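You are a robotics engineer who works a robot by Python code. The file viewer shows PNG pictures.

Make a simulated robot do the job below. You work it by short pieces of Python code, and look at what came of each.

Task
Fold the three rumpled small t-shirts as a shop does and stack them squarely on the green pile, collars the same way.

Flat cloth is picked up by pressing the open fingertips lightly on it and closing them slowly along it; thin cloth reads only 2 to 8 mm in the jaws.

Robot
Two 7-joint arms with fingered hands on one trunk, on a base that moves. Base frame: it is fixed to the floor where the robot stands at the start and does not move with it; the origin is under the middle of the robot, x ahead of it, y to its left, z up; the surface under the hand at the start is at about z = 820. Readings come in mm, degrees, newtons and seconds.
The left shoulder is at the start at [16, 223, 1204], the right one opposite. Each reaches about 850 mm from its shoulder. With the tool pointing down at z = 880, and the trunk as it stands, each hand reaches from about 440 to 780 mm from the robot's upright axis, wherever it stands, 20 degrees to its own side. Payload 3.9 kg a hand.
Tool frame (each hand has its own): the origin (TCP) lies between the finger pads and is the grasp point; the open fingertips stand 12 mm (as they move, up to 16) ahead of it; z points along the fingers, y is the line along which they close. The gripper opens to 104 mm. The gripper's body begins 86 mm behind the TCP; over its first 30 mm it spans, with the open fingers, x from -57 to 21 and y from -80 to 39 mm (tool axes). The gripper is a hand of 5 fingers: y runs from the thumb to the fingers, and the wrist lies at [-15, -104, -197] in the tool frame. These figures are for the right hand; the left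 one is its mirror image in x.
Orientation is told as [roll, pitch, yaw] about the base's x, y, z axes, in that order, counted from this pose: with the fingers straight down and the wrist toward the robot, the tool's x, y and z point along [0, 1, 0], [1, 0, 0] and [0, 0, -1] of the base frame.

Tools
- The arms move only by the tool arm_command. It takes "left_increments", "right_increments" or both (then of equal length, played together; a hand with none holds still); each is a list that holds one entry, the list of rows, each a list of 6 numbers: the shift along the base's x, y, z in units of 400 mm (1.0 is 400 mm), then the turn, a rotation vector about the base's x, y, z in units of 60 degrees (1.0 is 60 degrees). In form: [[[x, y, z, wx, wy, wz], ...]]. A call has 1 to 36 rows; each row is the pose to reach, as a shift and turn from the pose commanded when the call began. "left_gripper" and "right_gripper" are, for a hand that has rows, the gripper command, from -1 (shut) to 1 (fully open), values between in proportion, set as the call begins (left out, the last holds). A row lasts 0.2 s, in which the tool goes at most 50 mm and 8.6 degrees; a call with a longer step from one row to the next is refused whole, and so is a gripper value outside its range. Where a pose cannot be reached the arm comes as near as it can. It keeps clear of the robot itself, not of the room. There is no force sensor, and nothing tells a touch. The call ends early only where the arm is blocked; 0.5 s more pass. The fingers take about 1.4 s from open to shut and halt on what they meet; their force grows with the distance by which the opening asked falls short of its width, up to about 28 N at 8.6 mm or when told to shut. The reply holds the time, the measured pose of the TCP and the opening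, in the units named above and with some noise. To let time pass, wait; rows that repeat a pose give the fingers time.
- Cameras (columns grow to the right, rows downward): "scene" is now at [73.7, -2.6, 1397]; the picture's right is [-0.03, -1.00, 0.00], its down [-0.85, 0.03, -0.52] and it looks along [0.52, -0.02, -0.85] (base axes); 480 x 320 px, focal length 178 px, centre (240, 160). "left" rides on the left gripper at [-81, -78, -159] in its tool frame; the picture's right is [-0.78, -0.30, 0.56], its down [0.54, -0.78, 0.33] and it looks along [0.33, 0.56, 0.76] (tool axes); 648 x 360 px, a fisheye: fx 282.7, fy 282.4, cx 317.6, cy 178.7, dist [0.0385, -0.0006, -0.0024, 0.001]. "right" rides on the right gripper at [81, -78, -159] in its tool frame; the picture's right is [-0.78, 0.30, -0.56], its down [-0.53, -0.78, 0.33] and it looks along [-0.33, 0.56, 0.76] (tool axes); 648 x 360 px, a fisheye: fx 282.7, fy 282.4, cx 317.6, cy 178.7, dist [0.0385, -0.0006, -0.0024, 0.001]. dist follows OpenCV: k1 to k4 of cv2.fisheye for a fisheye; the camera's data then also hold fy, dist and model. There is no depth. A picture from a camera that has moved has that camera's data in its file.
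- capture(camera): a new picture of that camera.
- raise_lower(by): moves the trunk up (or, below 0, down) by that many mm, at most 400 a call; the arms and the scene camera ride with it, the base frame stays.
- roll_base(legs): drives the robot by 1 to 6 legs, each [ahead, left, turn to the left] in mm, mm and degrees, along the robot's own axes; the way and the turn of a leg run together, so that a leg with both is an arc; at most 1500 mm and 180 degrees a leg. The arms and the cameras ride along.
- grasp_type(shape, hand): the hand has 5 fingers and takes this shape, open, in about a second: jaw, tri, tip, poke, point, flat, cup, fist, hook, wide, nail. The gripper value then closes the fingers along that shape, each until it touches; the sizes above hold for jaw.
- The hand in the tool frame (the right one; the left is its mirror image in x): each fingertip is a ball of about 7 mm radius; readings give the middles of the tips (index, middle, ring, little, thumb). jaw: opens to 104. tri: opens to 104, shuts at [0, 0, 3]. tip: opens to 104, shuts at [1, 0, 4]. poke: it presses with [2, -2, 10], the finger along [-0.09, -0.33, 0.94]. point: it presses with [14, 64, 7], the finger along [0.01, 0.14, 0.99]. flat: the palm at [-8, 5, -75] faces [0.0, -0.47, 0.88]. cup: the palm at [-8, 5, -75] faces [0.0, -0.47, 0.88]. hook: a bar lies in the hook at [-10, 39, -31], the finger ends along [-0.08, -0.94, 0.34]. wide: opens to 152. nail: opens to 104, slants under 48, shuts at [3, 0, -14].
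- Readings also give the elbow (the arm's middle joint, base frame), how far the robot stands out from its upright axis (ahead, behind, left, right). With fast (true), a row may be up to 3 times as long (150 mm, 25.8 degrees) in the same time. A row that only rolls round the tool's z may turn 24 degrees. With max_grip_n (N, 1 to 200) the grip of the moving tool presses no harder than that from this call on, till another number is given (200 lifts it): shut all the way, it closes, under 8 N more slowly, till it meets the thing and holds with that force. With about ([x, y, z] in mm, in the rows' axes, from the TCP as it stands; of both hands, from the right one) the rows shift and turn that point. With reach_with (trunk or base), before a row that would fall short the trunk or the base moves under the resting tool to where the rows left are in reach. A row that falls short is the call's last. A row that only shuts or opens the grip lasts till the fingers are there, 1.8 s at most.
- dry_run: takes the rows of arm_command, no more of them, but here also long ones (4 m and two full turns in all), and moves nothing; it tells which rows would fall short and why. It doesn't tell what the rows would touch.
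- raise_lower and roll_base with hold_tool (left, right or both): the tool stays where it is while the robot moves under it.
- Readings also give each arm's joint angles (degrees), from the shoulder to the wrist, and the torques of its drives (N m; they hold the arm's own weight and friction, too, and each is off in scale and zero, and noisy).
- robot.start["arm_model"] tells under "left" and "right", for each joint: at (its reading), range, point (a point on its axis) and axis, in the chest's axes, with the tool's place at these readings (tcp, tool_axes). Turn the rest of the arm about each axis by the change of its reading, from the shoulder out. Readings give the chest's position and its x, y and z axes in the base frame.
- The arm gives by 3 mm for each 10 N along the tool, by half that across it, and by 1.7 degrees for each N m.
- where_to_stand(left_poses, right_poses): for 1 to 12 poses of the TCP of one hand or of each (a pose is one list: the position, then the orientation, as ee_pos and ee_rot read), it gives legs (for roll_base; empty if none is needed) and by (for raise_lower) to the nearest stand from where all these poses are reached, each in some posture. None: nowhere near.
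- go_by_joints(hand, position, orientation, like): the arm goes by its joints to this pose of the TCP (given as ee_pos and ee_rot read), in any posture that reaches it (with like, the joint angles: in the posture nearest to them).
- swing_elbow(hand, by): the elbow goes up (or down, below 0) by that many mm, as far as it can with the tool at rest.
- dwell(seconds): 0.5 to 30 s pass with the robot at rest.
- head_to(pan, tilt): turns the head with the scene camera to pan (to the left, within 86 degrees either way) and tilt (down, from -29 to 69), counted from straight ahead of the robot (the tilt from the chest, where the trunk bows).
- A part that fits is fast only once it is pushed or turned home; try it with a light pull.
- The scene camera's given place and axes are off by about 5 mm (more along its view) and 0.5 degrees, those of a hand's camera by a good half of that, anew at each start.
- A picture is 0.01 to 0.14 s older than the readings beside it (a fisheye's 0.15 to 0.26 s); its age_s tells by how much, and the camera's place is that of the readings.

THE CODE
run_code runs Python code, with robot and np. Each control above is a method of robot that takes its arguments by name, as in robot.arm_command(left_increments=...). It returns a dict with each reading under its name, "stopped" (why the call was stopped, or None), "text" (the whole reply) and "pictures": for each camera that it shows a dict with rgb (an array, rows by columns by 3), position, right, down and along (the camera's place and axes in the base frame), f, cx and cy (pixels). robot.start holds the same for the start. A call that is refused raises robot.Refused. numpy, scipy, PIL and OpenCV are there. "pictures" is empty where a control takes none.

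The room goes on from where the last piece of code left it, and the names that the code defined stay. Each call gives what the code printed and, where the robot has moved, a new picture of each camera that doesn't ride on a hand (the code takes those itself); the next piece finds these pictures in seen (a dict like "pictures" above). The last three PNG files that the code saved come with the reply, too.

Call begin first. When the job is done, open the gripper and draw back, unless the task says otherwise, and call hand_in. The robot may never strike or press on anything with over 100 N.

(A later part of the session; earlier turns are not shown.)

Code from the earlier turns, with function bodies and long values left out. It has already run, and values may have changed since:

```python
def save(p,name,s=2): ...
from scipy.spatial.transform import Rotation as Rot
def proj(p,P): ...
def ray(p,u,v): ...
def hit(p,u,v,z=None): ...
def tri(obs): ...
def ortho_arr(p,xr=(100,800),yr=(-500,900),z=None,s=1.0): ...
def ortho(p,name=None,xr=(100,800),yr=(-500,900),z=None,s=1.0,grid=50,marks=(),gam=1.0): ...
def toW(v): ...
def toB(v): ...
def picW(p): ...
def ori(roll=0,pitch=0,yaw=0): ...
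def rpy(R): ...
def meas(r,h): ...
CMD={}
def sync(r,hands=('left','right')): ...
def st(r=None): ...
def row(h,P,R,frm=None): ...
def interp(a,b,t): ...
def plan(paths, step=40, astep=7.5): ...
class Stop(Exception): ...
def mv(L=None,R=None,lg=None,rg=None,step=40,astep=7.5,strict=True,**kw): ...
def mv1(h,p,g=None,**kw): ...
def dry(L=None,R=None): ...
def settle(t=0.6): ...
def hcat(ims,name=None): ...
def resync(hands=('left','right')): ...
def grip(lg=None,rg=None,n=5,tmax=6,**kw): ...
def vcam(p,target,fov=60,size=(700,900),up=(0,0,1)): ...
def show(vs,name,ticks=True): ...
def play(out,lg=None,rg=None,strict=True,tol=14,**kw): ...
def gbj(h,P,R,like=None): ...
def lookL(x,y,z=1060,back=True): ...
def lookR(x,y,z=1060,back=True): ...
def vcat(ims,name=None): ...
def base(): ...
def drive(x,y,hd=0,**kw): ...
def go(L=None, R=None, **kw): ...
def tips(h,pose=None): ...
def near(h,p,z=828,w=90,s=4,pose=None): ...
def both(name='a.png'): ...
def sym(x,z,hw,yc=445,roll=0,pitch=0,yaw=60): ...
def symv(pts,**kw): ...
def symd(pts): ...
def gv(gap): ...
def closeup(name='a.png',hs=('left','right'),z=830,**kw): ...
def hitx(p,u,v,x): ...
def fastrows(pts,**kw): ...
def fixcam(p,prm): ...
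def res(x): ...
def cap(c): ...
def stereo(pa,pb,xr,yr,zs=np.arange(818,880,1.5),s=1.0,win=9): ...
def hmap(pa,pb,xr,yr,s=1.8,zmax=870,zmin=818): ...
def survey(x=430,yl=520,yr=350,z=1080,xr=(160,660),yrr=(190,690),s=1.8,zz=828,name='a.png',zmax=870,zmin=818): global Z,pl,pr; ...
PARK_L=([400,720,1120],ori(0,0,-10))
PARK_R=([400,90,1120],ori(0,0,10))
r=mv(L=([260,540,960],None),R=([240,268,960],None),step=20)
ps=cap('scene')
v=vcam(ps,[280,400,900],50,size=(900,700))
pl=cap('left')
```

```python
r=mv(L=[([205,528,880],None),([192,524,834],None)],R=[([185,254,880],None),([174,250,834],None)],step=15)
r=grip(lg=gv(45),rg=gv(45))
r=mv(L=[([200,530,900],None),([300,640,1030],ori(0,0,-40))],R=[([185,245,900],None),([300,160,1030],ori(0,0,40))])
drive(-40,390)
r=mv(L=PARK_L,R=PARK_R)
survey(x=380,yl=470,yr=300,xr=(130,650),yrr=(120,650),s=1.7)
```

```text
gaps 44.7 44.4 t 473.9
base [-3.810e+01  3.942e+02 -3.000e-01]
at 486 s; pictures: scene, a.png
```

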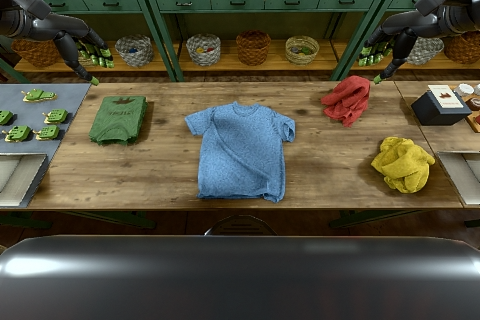

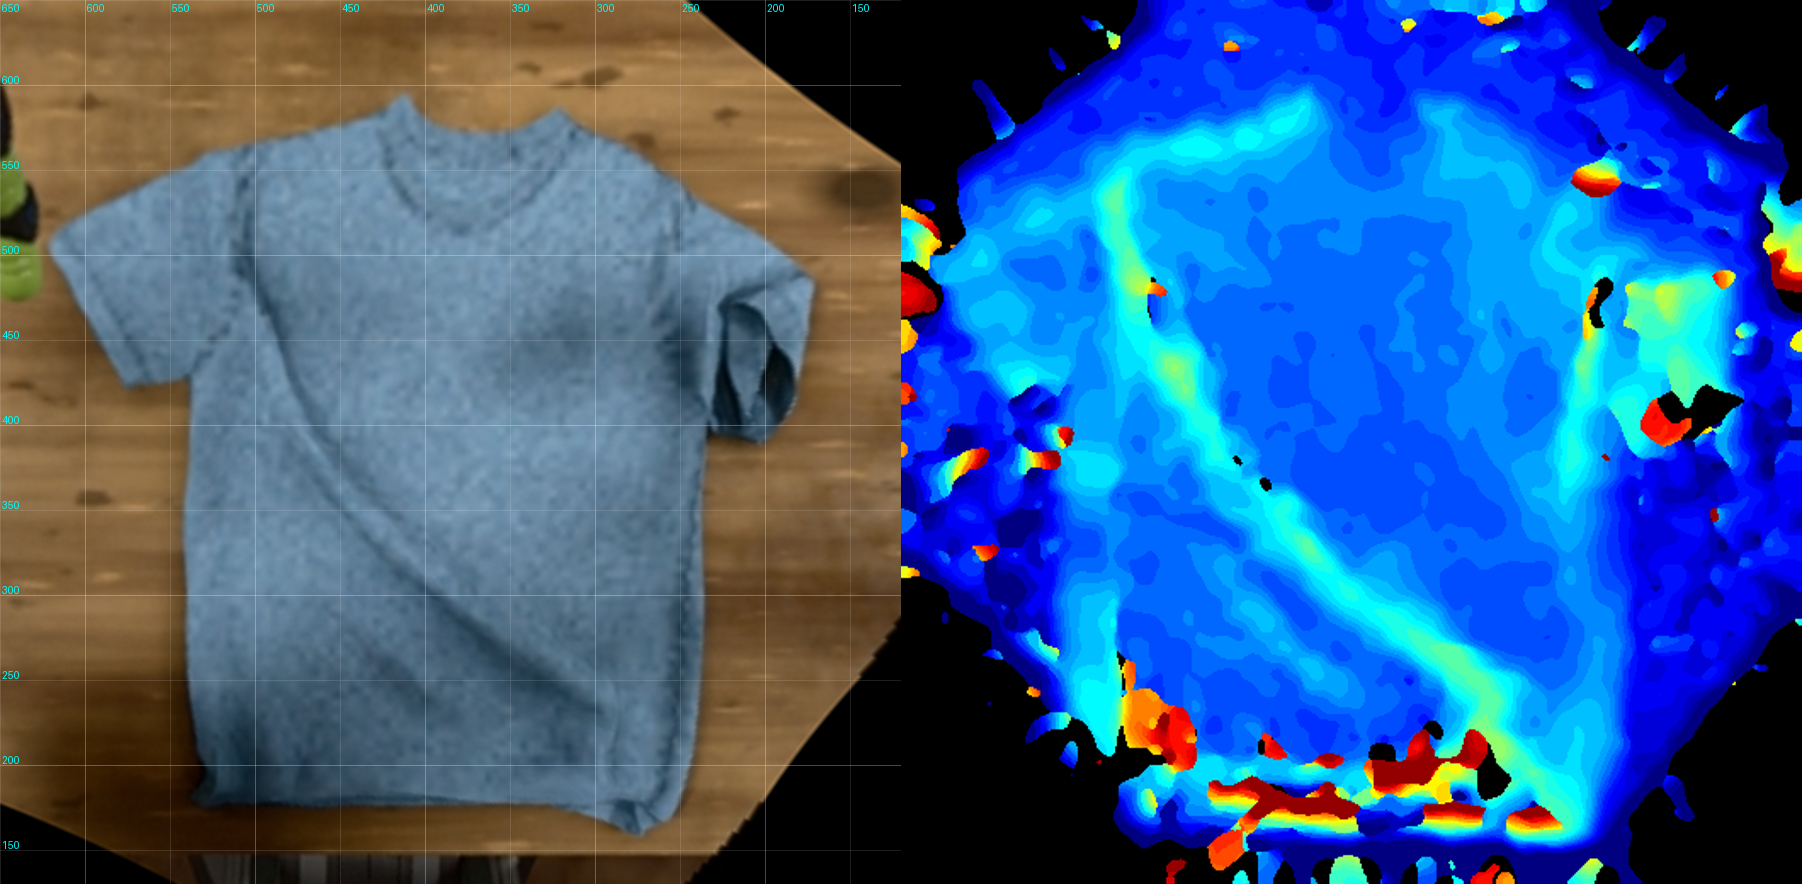

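```python
r=go(R=([452,212,885],ori(0,0,80)),rg=gv(40))
closeup('b.png',hs=('right',),z=845,w=70,s=4)
r=mv(R=([452,212,842],None),step=15)
r=grip(rg=-1); print(r['right_fingertips'])
r=mv(R=[([450,190,870],None),([440,145,845],None)],step=15); settle()
pr=cap('right'); save(pr,'a.png',1)
```

```text
gaps 44.9 0.0 t 493.7
[[6.6, 4.8, 3.9], [-11.3, 1.2, 3.6], [-27.8, -0.5, 0.7], [-42.6, 2.3, -11.6], [-0.1, -5.9, 4.5]]
at 496 s; pictures: scene, b.png, a.png
```

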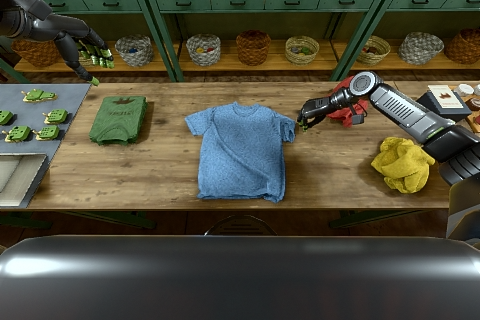

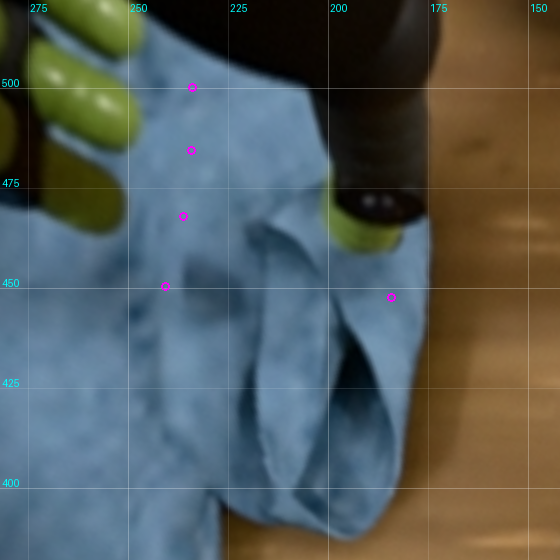

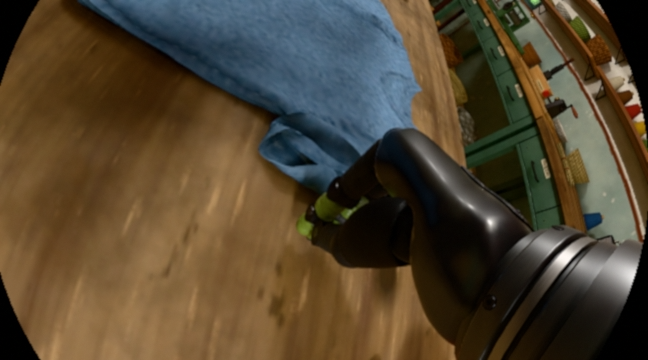

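```python
r=mv(R=([450,170,890],None),lg=gv(14),rg=gv(10))
r=go(L=([500,380,870],ori(0,0,-70)),R=([452,243,870],ori(0,0,85)))
r=mv(L=([500,380,830],None),R=([452,243,834],None),step=15); settle()
r=mv(R=[([450,190,834],None),([440,110,833],None)],step=12); settle(); st()
r=mv(L=([500,385,920],None),R=([440,110,920],None),step=25)
r=mv(L=PARK_L,R=([470,170,990],ori(0,15,0))); settle()
pr=cap('right'); ortho(pr,'a.png',xr=(330,630),yr=(80,450),z=826,s=2.5,grid=25)
```

```text
left [500.2 374.5 833.7] [ -0.3  -0.4 -70.2] gap 13.3 err [ 0.2 -5.5  3.7] q [62.0, 16.7, -73.8, 66.4, 79.9, -51.5, -29.8] elb [ 259.  690. 1067.]
right [439.1 112.5 834.8] [-0.2 -0.2 84.8] gap 9.7 err [-0.9  2.5  1.8] q [52.7, 50.0, -61.2, 73.8, 104.2, -68.7, -75.6] elb [ 156.  -68. 1084.]
base [-38. 394.] -0.3 chest [ -63.  392. 1215.] t 509.4 stopped None
at 515 s; pictures: scene, a.png
```

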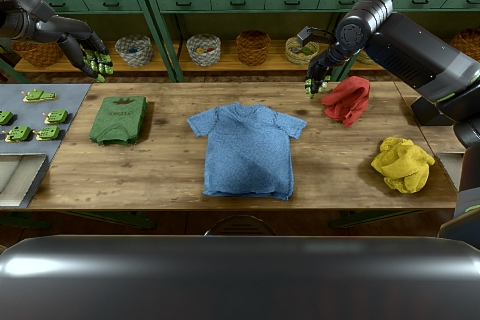

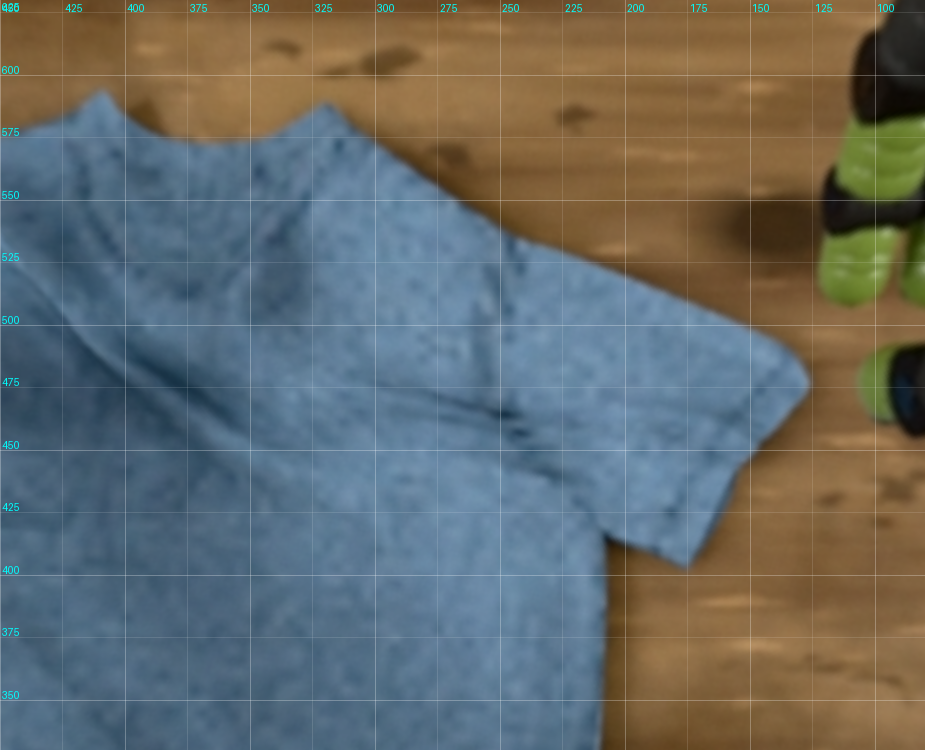

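```python
mv(R=PARK_R)
def survey2(x=380,yl=460,yr=290,z=1080,xr=(140,660),yrr=(90,650),s=1.6,zz=826,name='a.png',marks=()):
    global pl,pr
    pl=lookL(x,yl,z); pr=lookR(x,yr,z)
    hcat([ortho(p,None,xr=xr,yr=yrr,z=zz,s=s,marks=marks) for p in (pl,pr)],name)
survey2()
```

```text
at 524 s; pictures: scene, a.png
```

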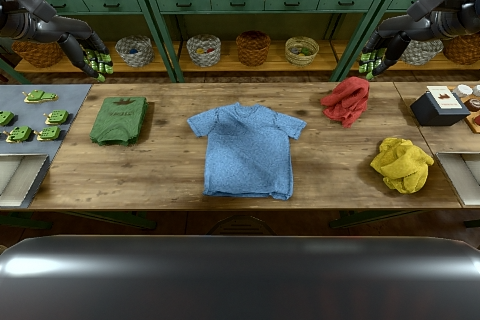

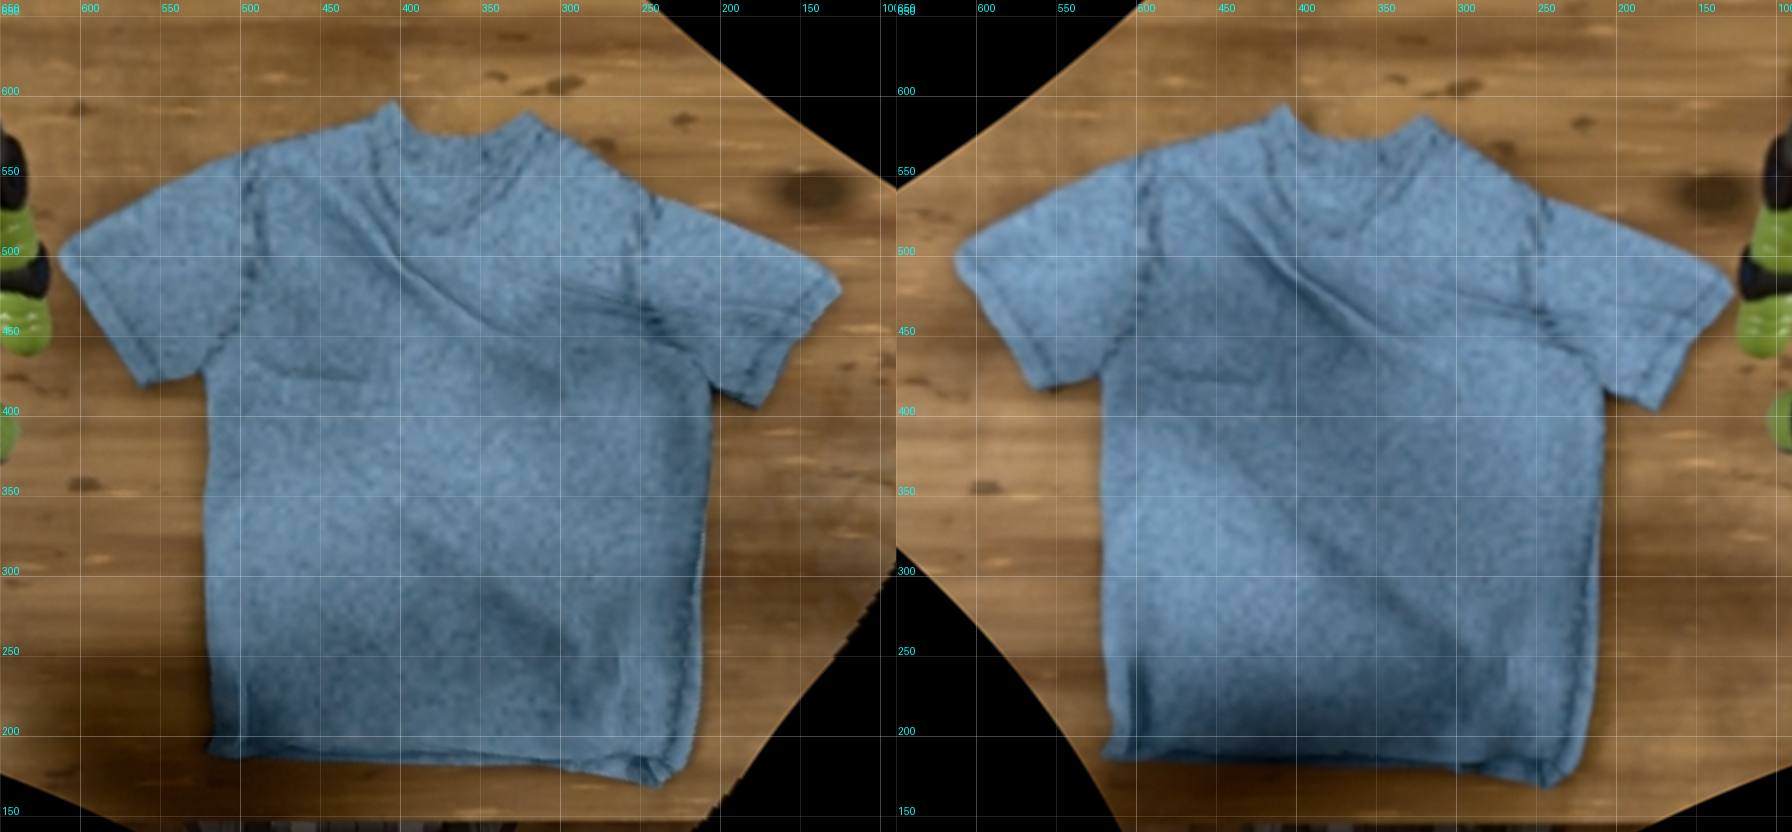

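```python
def arc(P,A,dirx,zend=838,hk=0.8,n=8,extra=0):
    # mirror P about the line through A with direction dirx (2d); returns path points
    d=np.array(dirx,float); d/=np.linalg.norm(d); P=np.array(P[:2],float); A=np.array(A,float)
    C=A+d*((P-A)@d); v=P-C; r=np.linalg.norm(v); u=v/r; out=[]
    for t in np.linspace(0,np.pi,n+1)[1:]:
        q=C+u*(r*np.cos(t)-extra*t/np.pi); out.append([q[0],q[1],831+(zend-831)*t/np.pi+hk*r*np.sin(t)])
    return out
drive(-45,372)
Pf=[512,572]; Pn=[200,511]; A=[400,452]; dx=[1,-0.02]
Lp=[(p,ori(0,0,-78)) for p in arc(Pf,A,dx,zend=842,extra=-6)]; Rp=[(p,ori(0,0,85)) for p in arc(Pn,A,dx,zend=840,hk=0.9,extra=-4)]
print(np.round([p[0] for p in Lp])); print(np.round([p[0] for p in Rp]))
t=dry(L=[(Pf+[880],ori(0,0,-78)),(Pf+[831],ori(0,0,-78))]+Lp,R=[(Pn+[880],ori(0,0,85)),(Pn+[831],ori(0,0,85))]+Rp)['text']; print(t)
```

```text
base [-43.8 366.4  -0.4]
[[512. 563. 870.]
 [511. 538. 903.]
 [511. 499. 925.]
 [510. 453. 934.]
 [509. 407. 928.]
 [508. 368. 908.]
 [507. 342. 878.]
 [507. 334. 842.]]
[[200. 507. 851.]
 [200. 496. 868.]
 [199. 479. 880.]
 [199. 458. 885.]
 [199. 437. 882.]
 [198. 420. 873.]
 [198. 409. 858.]
 [198. 405. 840.]]
every row is in reach
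left fingertips at the last pose, as now bent (base frame): [[478.0, 358.0, 838.0], [494.0, 363.0, 838.0], [509.0, 367.0, 842.0], [526.0, 369.0, 854.0], [475.0, 387.0, 839.0]]
right fingertips at the last pose, as now bent (base frame): [[161.0, 433.0, 836.0], [178.0, 432.0, 836.0], [195.0, 433.0, 839.0], [210.0, 435.0, 852.0], [167.0, 408.0, 837.0]]
at 526 s; pictures: scene
```

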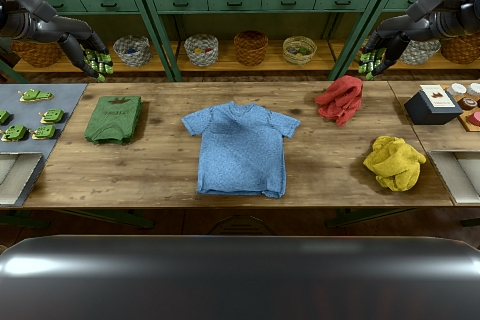

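```python
r=mv(L=([500,600,960],ori(0,0,-70)),R=([230,400,950],ori(0,0,75)),lg=gv(30),rg=gv(30))
r=go(L=([513,574,875],ori(0,0,-75)),R=([203,511,875],ori(0,0,88)))
closeup('b.png',z=826,w=60,s=5); st()
```

```text
left [513.3 573.4 874.8] [  0.1  -0.3 -75. ] gap 27.8 err [ 0.3 -0.6 -0.2] q [61.9, 37.8, -63.1, 65.0, 97.8, -66.1, -59.7] elb [ 211.  776. 1096.]
right [202.  510.1 873.9] [-0.3  0.  87.7] gap 28.7 err [-1.  -0.9 -1.1] q [57.9, 10.4, -88.4, 112.7, 50.1, -61.6, 12.9] elb [ 241.  106. 1044.]
base [-44. 367.] -0.4 chest [ -69.  372. 1218.] t 533.3 stopped None
at 533 s; pictures: scene, b.png
```

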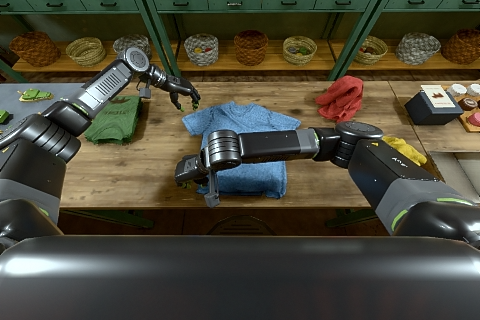

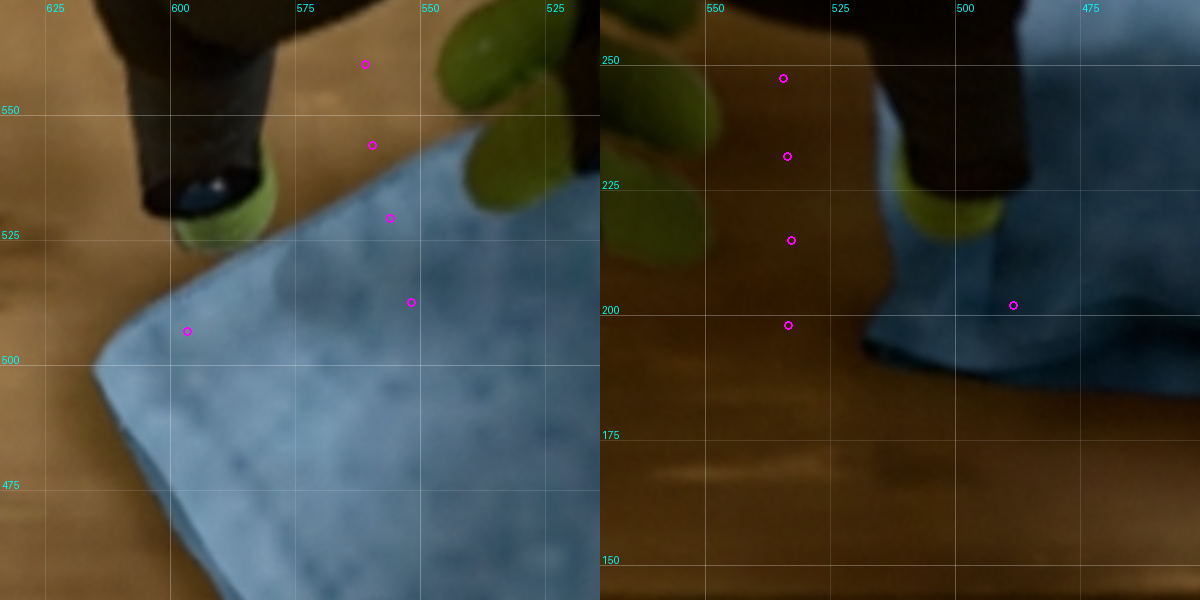

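```python
def pinch(L=None,R=None,n=6,**kw):
    # close while moving to the given points
    out={}
    for h,P in (('left',L),('right',R)):
        if P is not None:
            a=CMD[h]; b=(np.array(P,float),a[1]); out[h]=[interp(a,b,(i+1)/n) for i in range(n)]
    r=play(out,-1 if L is not None else None,-1 if R is not None else None,**kw)
    return grip(-1 if L is not None else None,-1 if R is not None else None,n=2)
r=mv(L=([507,582,831],None),R=([206,509,831],None),step=15)
r=pinch(L=[510,571,831],R=[206,498,831]); print(r['left_fingertips'],r['right_fingertips'])
A=[400,449]; dx=[1,-0.018]
Lp=[(p,ori(0,0,-75)) for p in arc([510,571],A,dx,zend=842,hk=0.85,extra=-4)]; Rp=[(p,ori(0,0,88)) for p in arc([206,498],A,dx,zend=840,hk=0.9,extra=-4)]
r=mv(L=Lp[:4],R=Rp[:4],step=18); settle()
pl=cap('left'); pr=cap('right'); both('a.png')
```

```text
gaps 0.0 0.0 t 537.7
[[-6.0, 2.3, 3.4], [11.7, 2.7, 5.3], [27.4, -0.5, 0.7], [43.0, 1.1, -12.5], [1.5, -6.4, 3.6]] [[6.7, 1.7, 3.5], [-11.1, 2.6, 7.1], [-27.8, 0.4, 0.4], [-41.7, 1.4, -11.6], [0.6, -11.7, 3.7]]
at 541 s; pictures: scene, a.png
```

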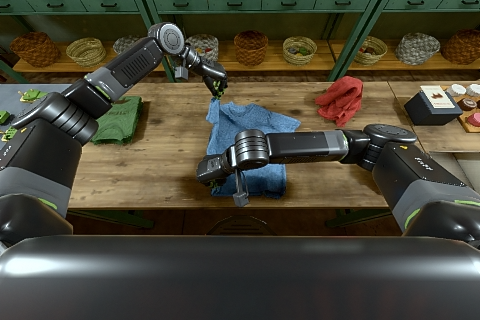

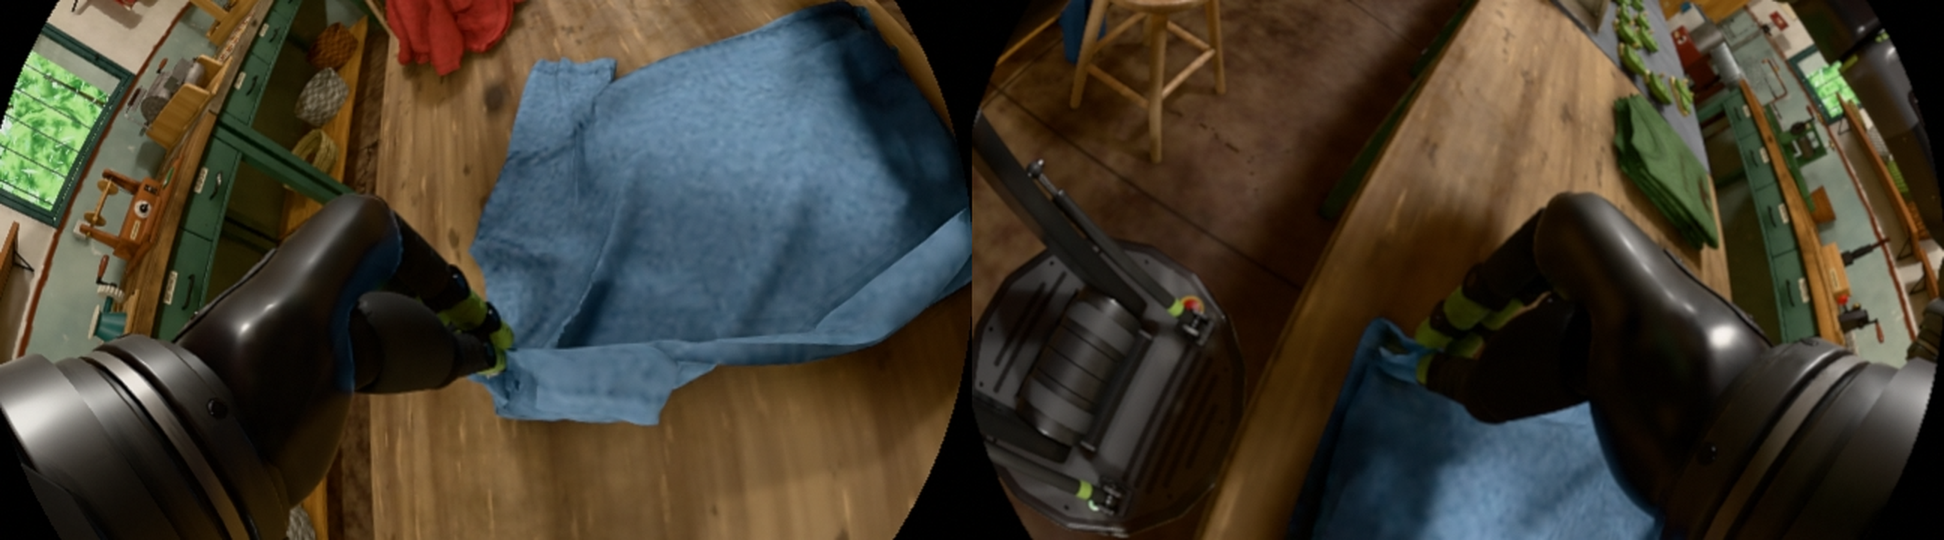

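```python
def rx(a): return Rot.from_euler('x',a,degrees=True).as_matrix()
def ry(a): return Rot.from_euler('y',a,degrees=True).as_matrix()
def rz(a): return Rot.from_euler('z',a,degrees=True).as_matrix()
L2=[(p,rx(a)@R) for (p,R),a in zip(Lp[4:],[10,18,25,28])]; R2=[(p,rx(a)@R) for (p,R),a in zip(Rp[4:],[8,14,20,22])]
print(dry(L=L2,R=R2)['text'][:300])
r=mv(L=L2,R=R2,step=18); settle(); st()
pl=cap('left'); pr=cap('right'); both('a.png')
```

```text
every row is in reach
left fingertips at the last pose, as now bent (base frame): [[473.0, 364.0, 837.0], [490.0, 369.0, 838.0], [505.0, 374.0, 846.0], [520.0, 372.0, 858.0], [480.0, 373.0, 842.0]]
right fingertips at the last pose, as now bent (base frame): [[164.0, 427.0, 834.0], [182.0, 430.0, 83
left [503.7 327.2 841.9] [  8.   26.6 -73.3] gap 0.0 err [-1.9  0.1 -0.1] q [72.8, -4.9, -85.3, 43.4, 71.5, -68.9, -27.9] elb [ 282.  540. 1120.]
right [202.8 407.7 838.6] [  0.9 -22.1  87.4] gap 0.0 err [-1.7 -3.3 -1.4] q [49.2, 41.1, -92.5, 120.1, 59.5, -22.6, -13.1] elb [ 163.  -56. 1044.]
base [-44. 367.] -0.4 chest [ -70.  367. 1217.] t 545.4 stopped None
at 545 s; pictures: scene, a.png
```

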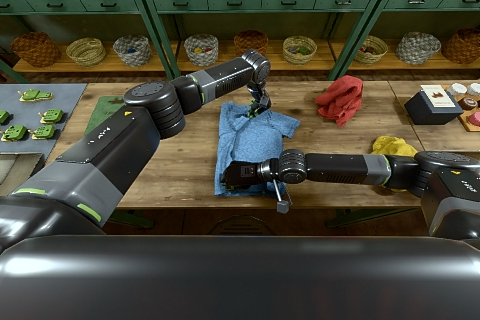

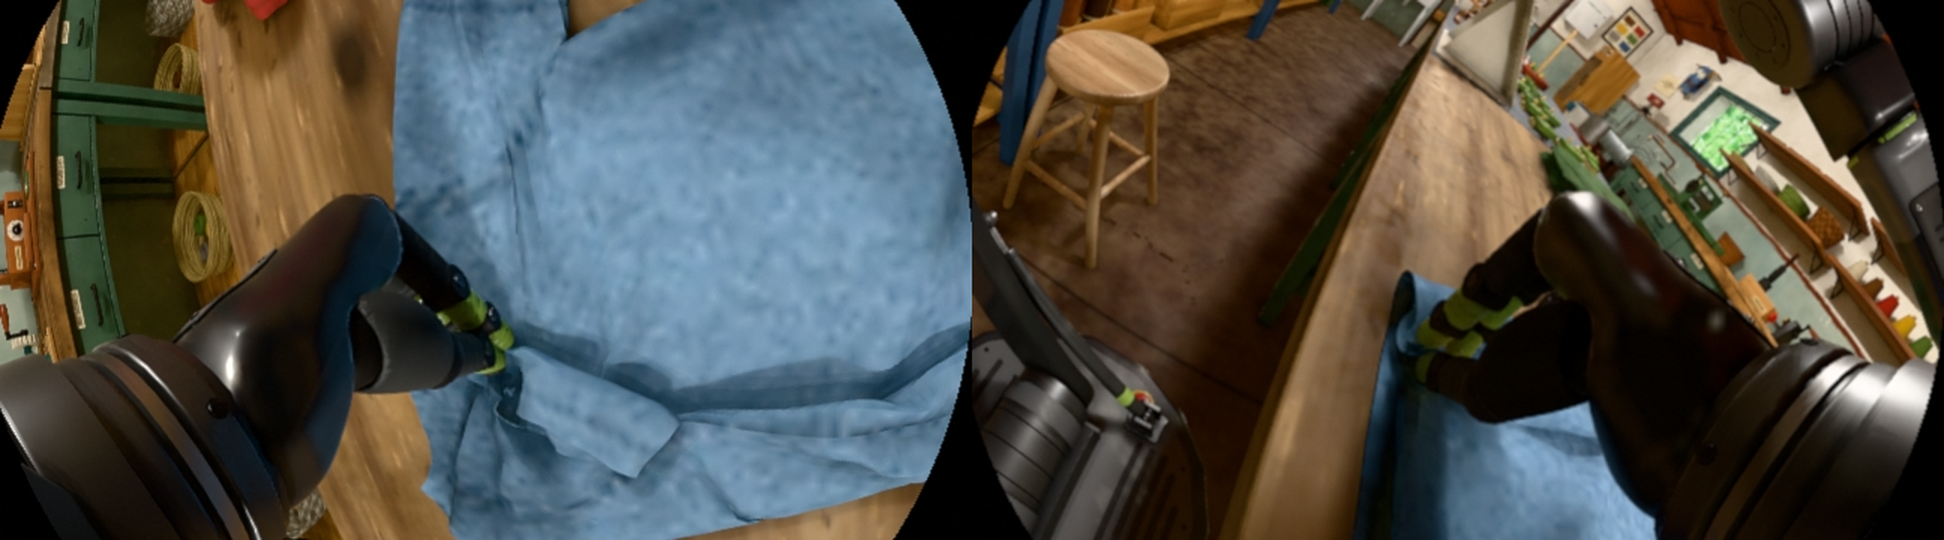

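```python
r=grip(lg=gv(32),rg=gv(32))
PL=CMD['left'][0]; PR=CMD['right'][0]
r=mv(L=[(PL+[0,-8,55],None),([480,480,1000],ori(0,0,-50))],R=[(PR+[0,-8,55],None),([280,280,1000],ori(0,0,50))],step=25)
PARK_L=([400,690,1120],ori(0,0,-10)); PARK_R=([400,60,1120],ori(0,0,10))
r=mv(L=PARK_L,R=PARK_R)
survey(x=380,yl=440,yr=280,xr=(140,640),yrr=(100,560),s=1.9)
```

```text
gaps 31.6 14.1 t 551.5
at 566 s; pictures: scene, a.png
```

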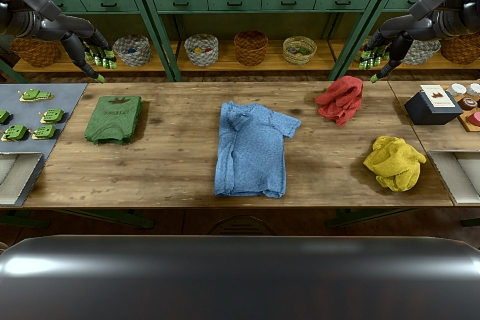

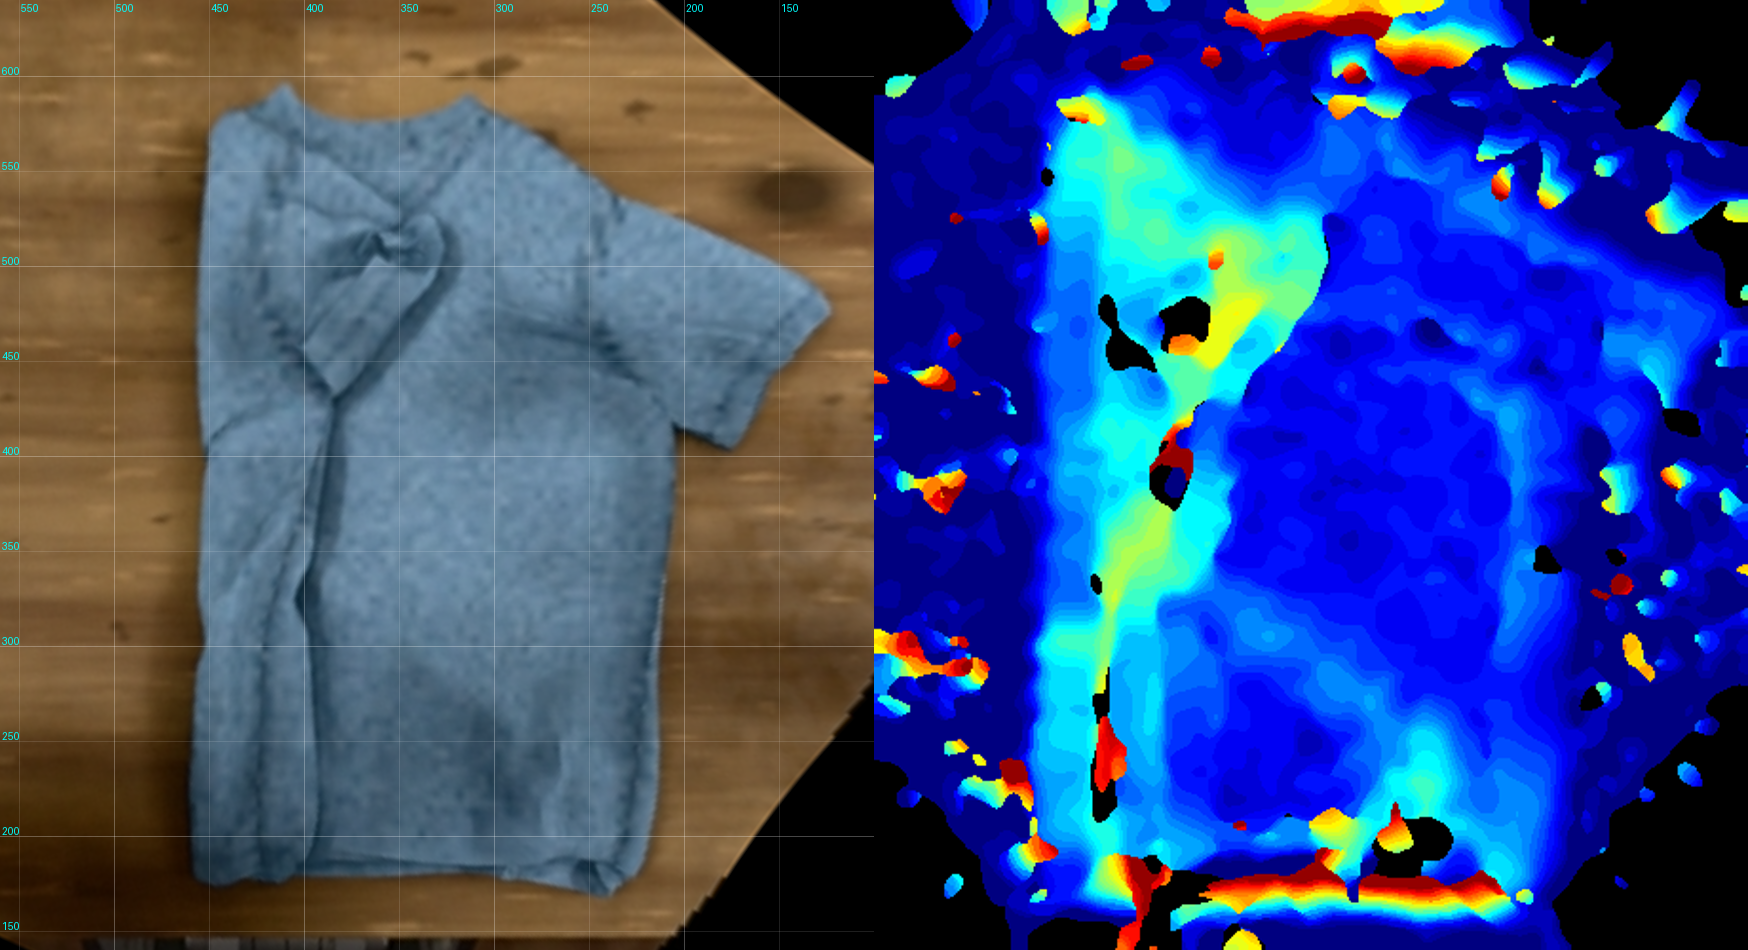

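```python
r=go(R=([482,403,885],ori(0,0,55)),rg=gv(8))
r=mv(R=[([482,403,843],None),([450,360,843],None),([420,312,840],None),([420,305,900],None)],step=12)
r=mv(R=([470,230,1000],ori(0,15,0))); settle()
pr=cap('right'); ortho(pr,'a.png',xr=(300,630),yr=(100,500),z=830,s=2.3,grid=25)
```

```text
at 577 s; pictures: scene, a.png
```

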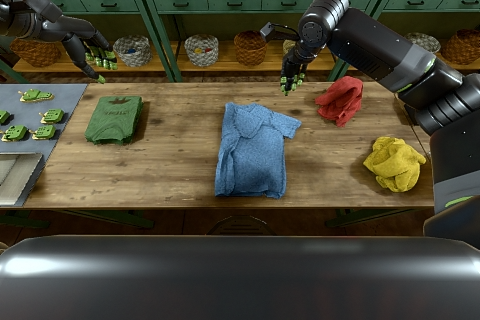

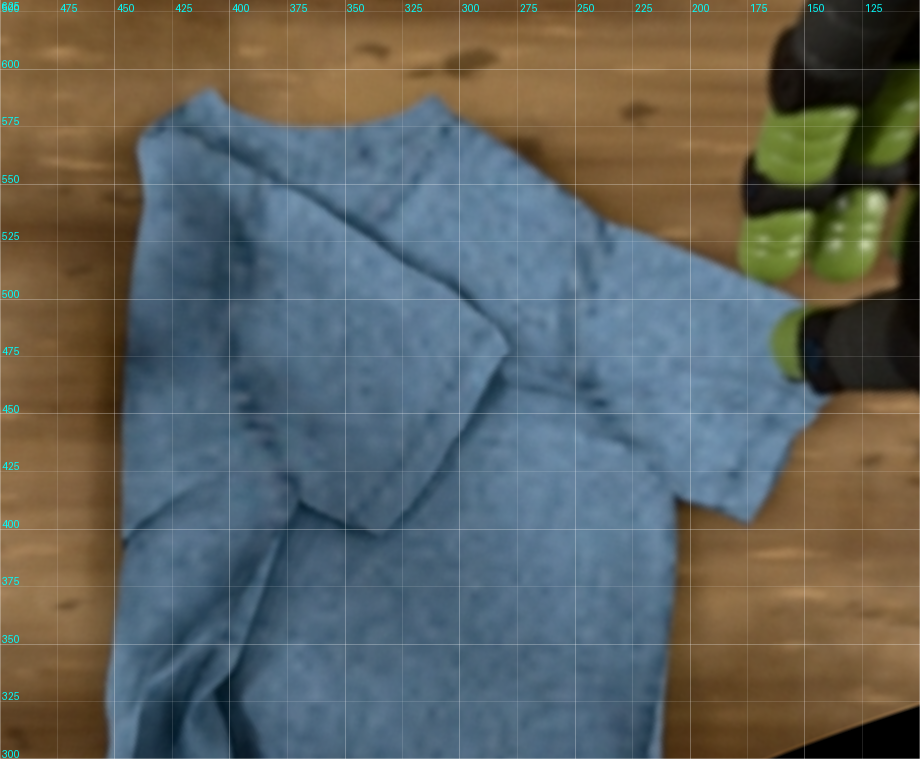

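```python
mv(R=PARK_R)
survey(x=380,yl=440,yr=280,xr=(140,640),yrr=(100,520),s=1.9)
```

```text
at 586 s; pictures: scene, a.png
```

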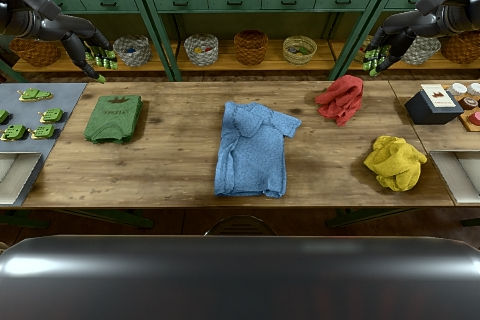

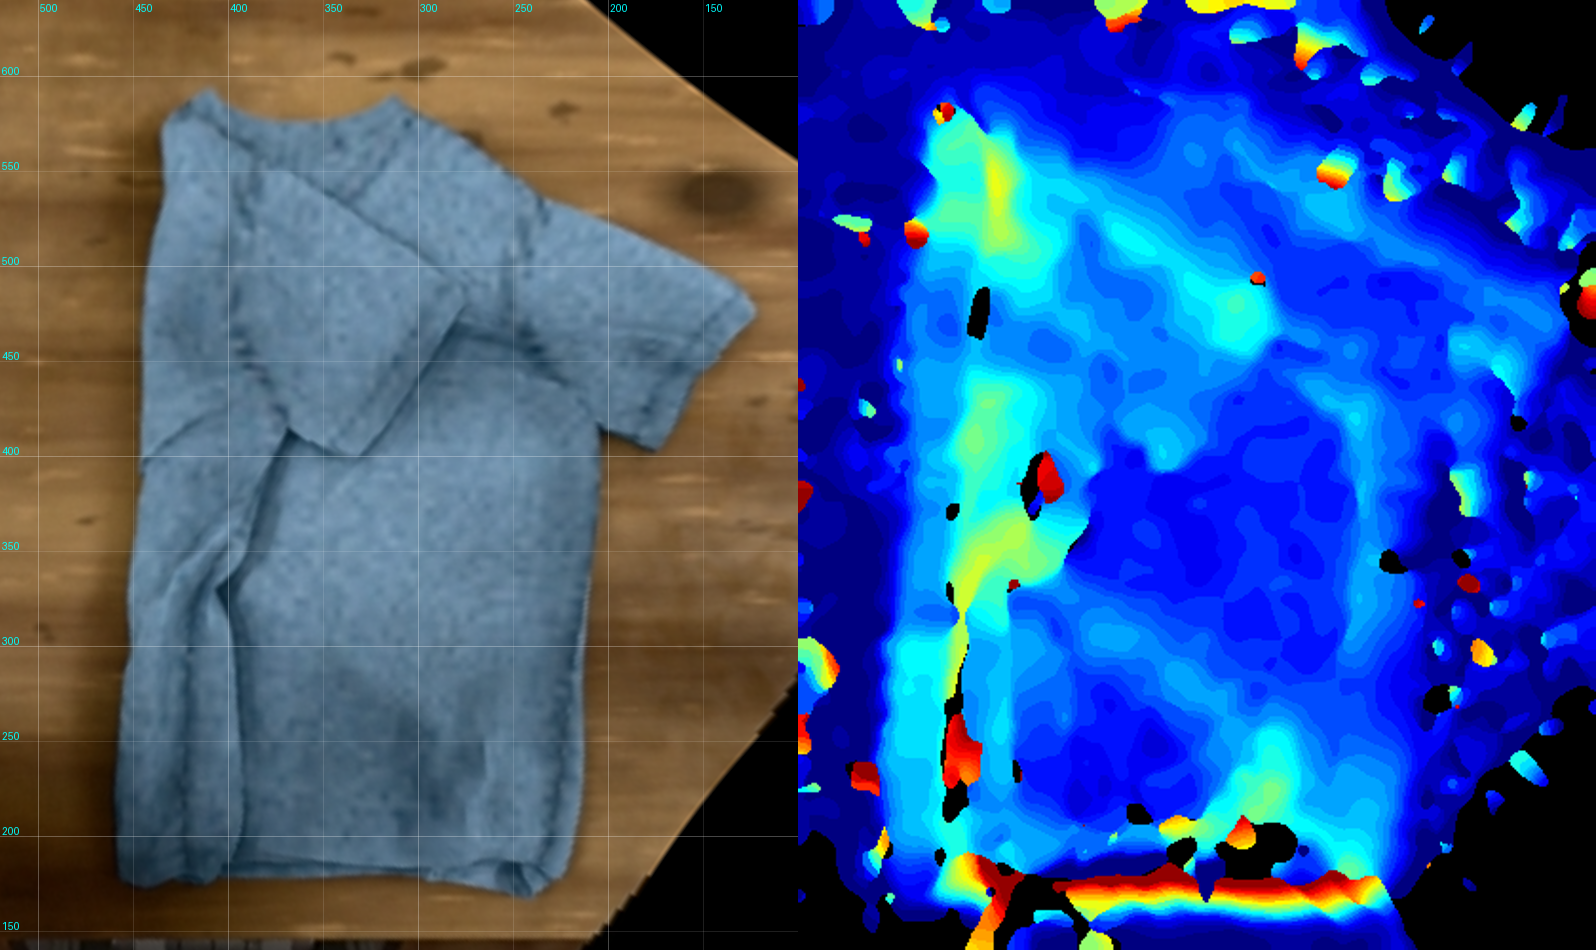

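```python
r=mv(R=([460,130,960],ori(0,0,70)),L=([230,340,950],ori(0,0,-75)),lg=gv(30),rg=gv(30))
r=go(R=([470,140,875],ori(0,0,75)),L=([197,228,875],ori(0,0,-88)))
closeup('b.png',z=826,w=60,s=5); st()
```

```text
left [196.1 228.2 875.1] [ -0.3  -0.3 -88.2] gap 29.6 err [-0.9  0.2  0.1] q [59.3, 11.3, -90.0, 114.1, 50.0, -60.3, 15.2] elb [ 249.  635. 1047.]
right [470.2 138.6 875.6] [ 0.2 -0.3 74.9] gap 30.3 err [ 0.2 -1.4  0.6] q [58.4, 45.5, -62.6, 76.0, 98.6, -64.8, -57.4] elb [ 176.  -78. 1096.]
base [-44. 367.] -0.4 chest [ -69.  368. 1217.] t 594.1 stopped None
at 594 s; pictures: scene, b.png
```

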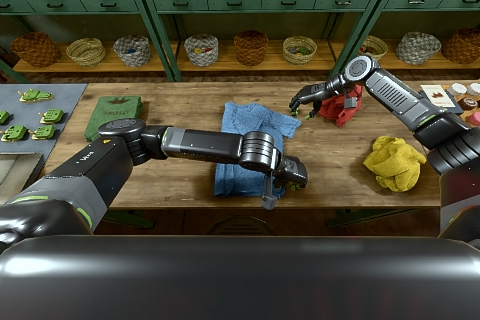

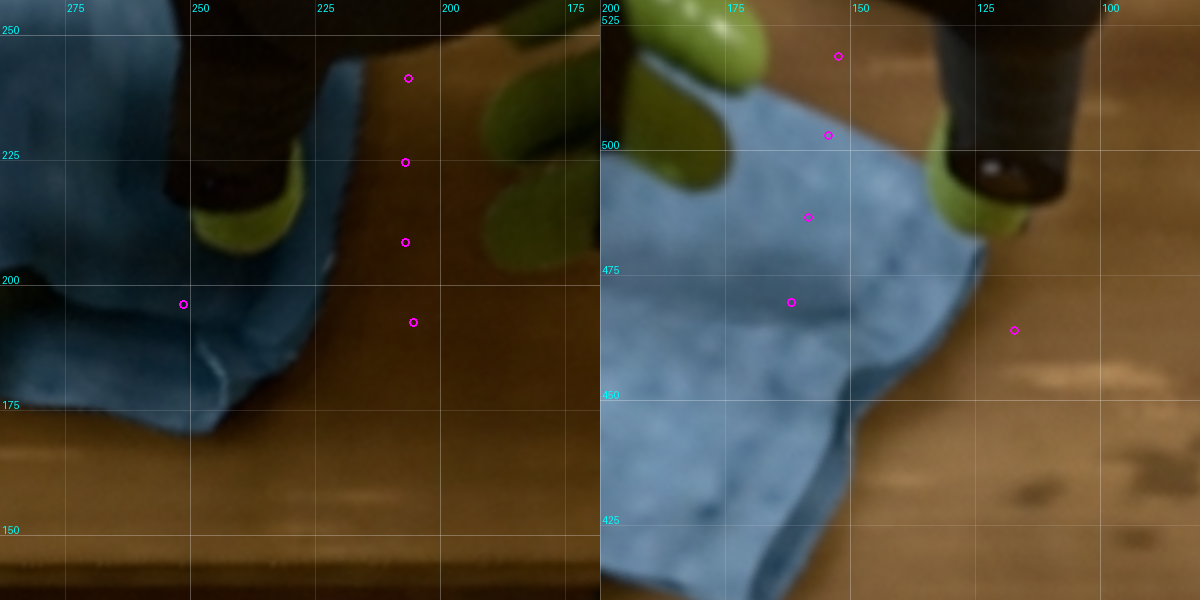

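```python
r=mv(R=([467,141,831],None),L=([198,231,831],None),step=15)
r=pinch(R=[470,152,831],L=[198,242,831]); print(r['left_fingertips'],r['right_fingertips'])
A=[400,279]; dx=[1,-0.045]
rolls=[0,0,0,-4,-10,-18,-25,-28]
Rp=[(p,rx(a)@ori(0,0,75)) for p,a in zip(arc([470,152],A,dx,zend=850,hk=0.75,extra=0),rolls)]
Lp=[(p,rx(a*0.7)@ori(0,0,-88)) for p,a in zip(arc([198,242],A,dx,zend=842,hk=0.9,extra=0),rolls)]
print(np.round([Rp[-1][0],Lp[-1][0]])); t=dry(L=Lp,R=Rp)['text']; print(t[:200])
assert t.startswith('every')
r=mv(L=Lp,R=Rp,step=18); settle(); st()
pl=cap('left'); pr=cap('right'); both('a.png')
```

```text
gaps 0.1 0.0 t 598.2
[[-8.5, 2.2, 4.2], [12.0, 2.5, 3.2], [27.9, 0.0, -0.2], [42.0, 2.5, -12.9], [-0.1, -10.5, 3.6]] [[7.8, -0.7, 3.0], [-11.0, -1.1, 3.3], [-27.7, -0.2, 1.1], [-43.0, 0.6, -11.7], [-0.5, 4.2, 1.2]]
[[481. 399. 850.]
 [202. 334. 842.]]
every row is in reach
left fingertips at the last pose, as now bent (base frame): [[170.0, 343.0, 840.0], [189.0, 345.0, 839.0], [205.0, 350.0, 842.0], [219.0, 354.0, 855.0], [176.0, 355.0, 836.0]]
ri
left [203.9 334.4 842.5] [ -0.9 -19.8 -87.9] gap 0.1 err [1.7 0.5 0.5] q [51.6, 41.5, -93.7, 121.7, 56.7, -24.9, -8.2] elb [ 174.  791. 1051.]
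right [480.5 399.5 853.6] [-7.5 27.  72.8] gap 0.0 err [-0.7  0.3  3.6] q [72.7, 0.3, -84.9, 55.7, 69.5, -72.1, -21.1] elb [ 282.  165. 1115.]
base [-44. 367.] -0.4 chest [ -69.  371. 1217.] t 604.5 stopped None
at 605 s; pictures: scene, a.png
```

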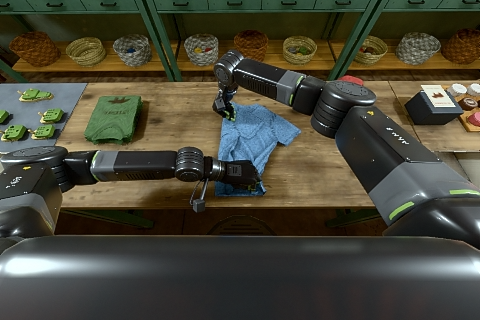

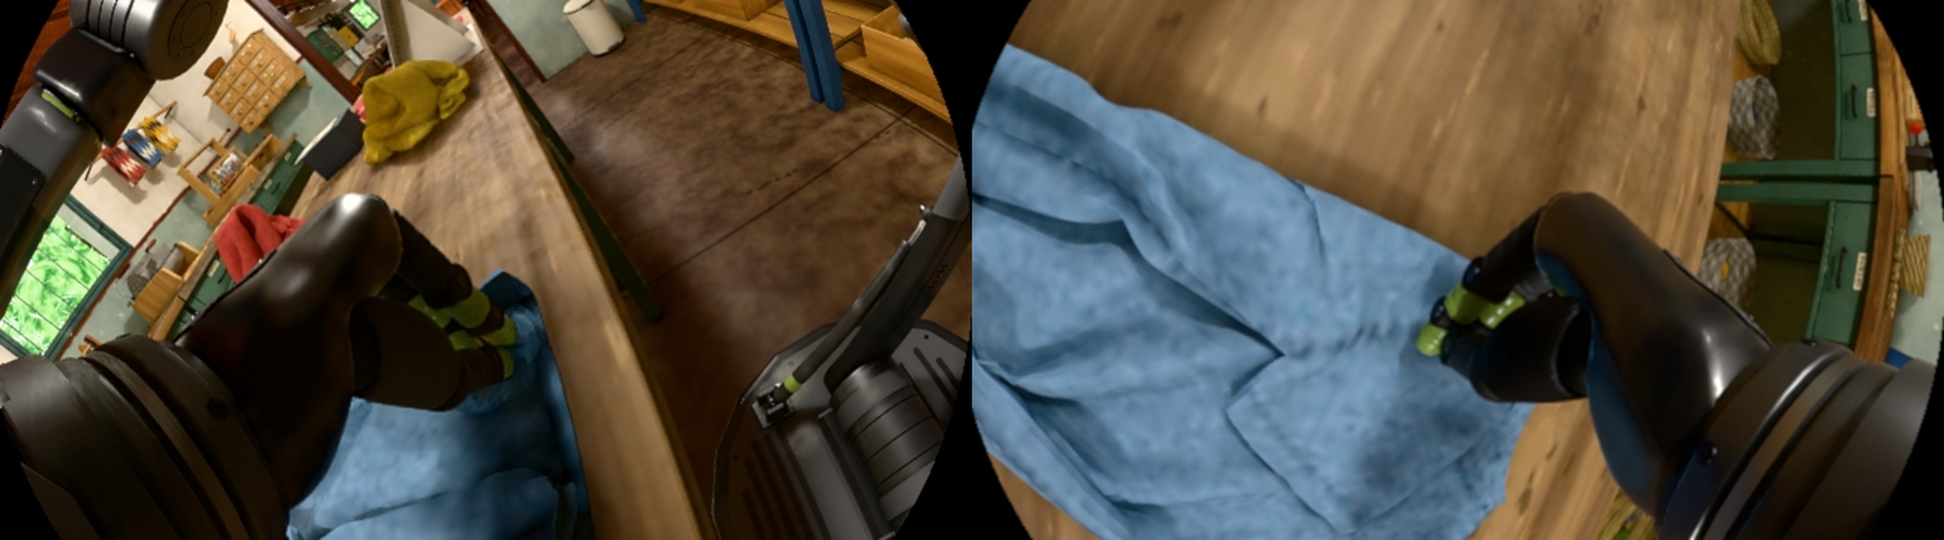

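```python
r=mv(R=[([480,395,920],None),([480,180,930],ori(0,0,70))],step=30)
r=grip(rg=gv(70)); r=grip(rg=gv(36)); print(r['right_fingertips'])
r=go(R=([490,160,900],ori(0,0,70)))
closeup('b.png',hs=('right',),z=826,w=110,s=4); st()
```

```text
gaps 0.1 69.7 t 611.1
gaps 0.1 37.2 t 613.7
[[6.2, 25.4, 4.2], [-11.6, 24.6, 4.5], [-26.8, 25.6, 0.0], [-41.8, 28.4, -12.0], [-0.4, -25.9, 3.4]]
left [202.1 332.9 843.3] [ -0.9 -19.6 -88. ] gap 0.1 err [-0.  -1.1  1.3] q [51.6, 41.5, -93.9, 121.4, 56.9, -24.7, -8.5] elb [ 174.  792. 1052.]
right [489.1 160.5 902.6] [ 0.3 -0.1 70.1] gap 37.3 err [-0.9  0.5  2.6] q [62.1, 43.4, -64.0, 76.2, 96.0, -63.9, -48.7] elb [ 188.  -69. 1105.]
base [-44. 367.] -0.4 chest [ -70.  369. 1219.] t 615.9 stopped None
at 616 s; pictures: scene, b.png
```

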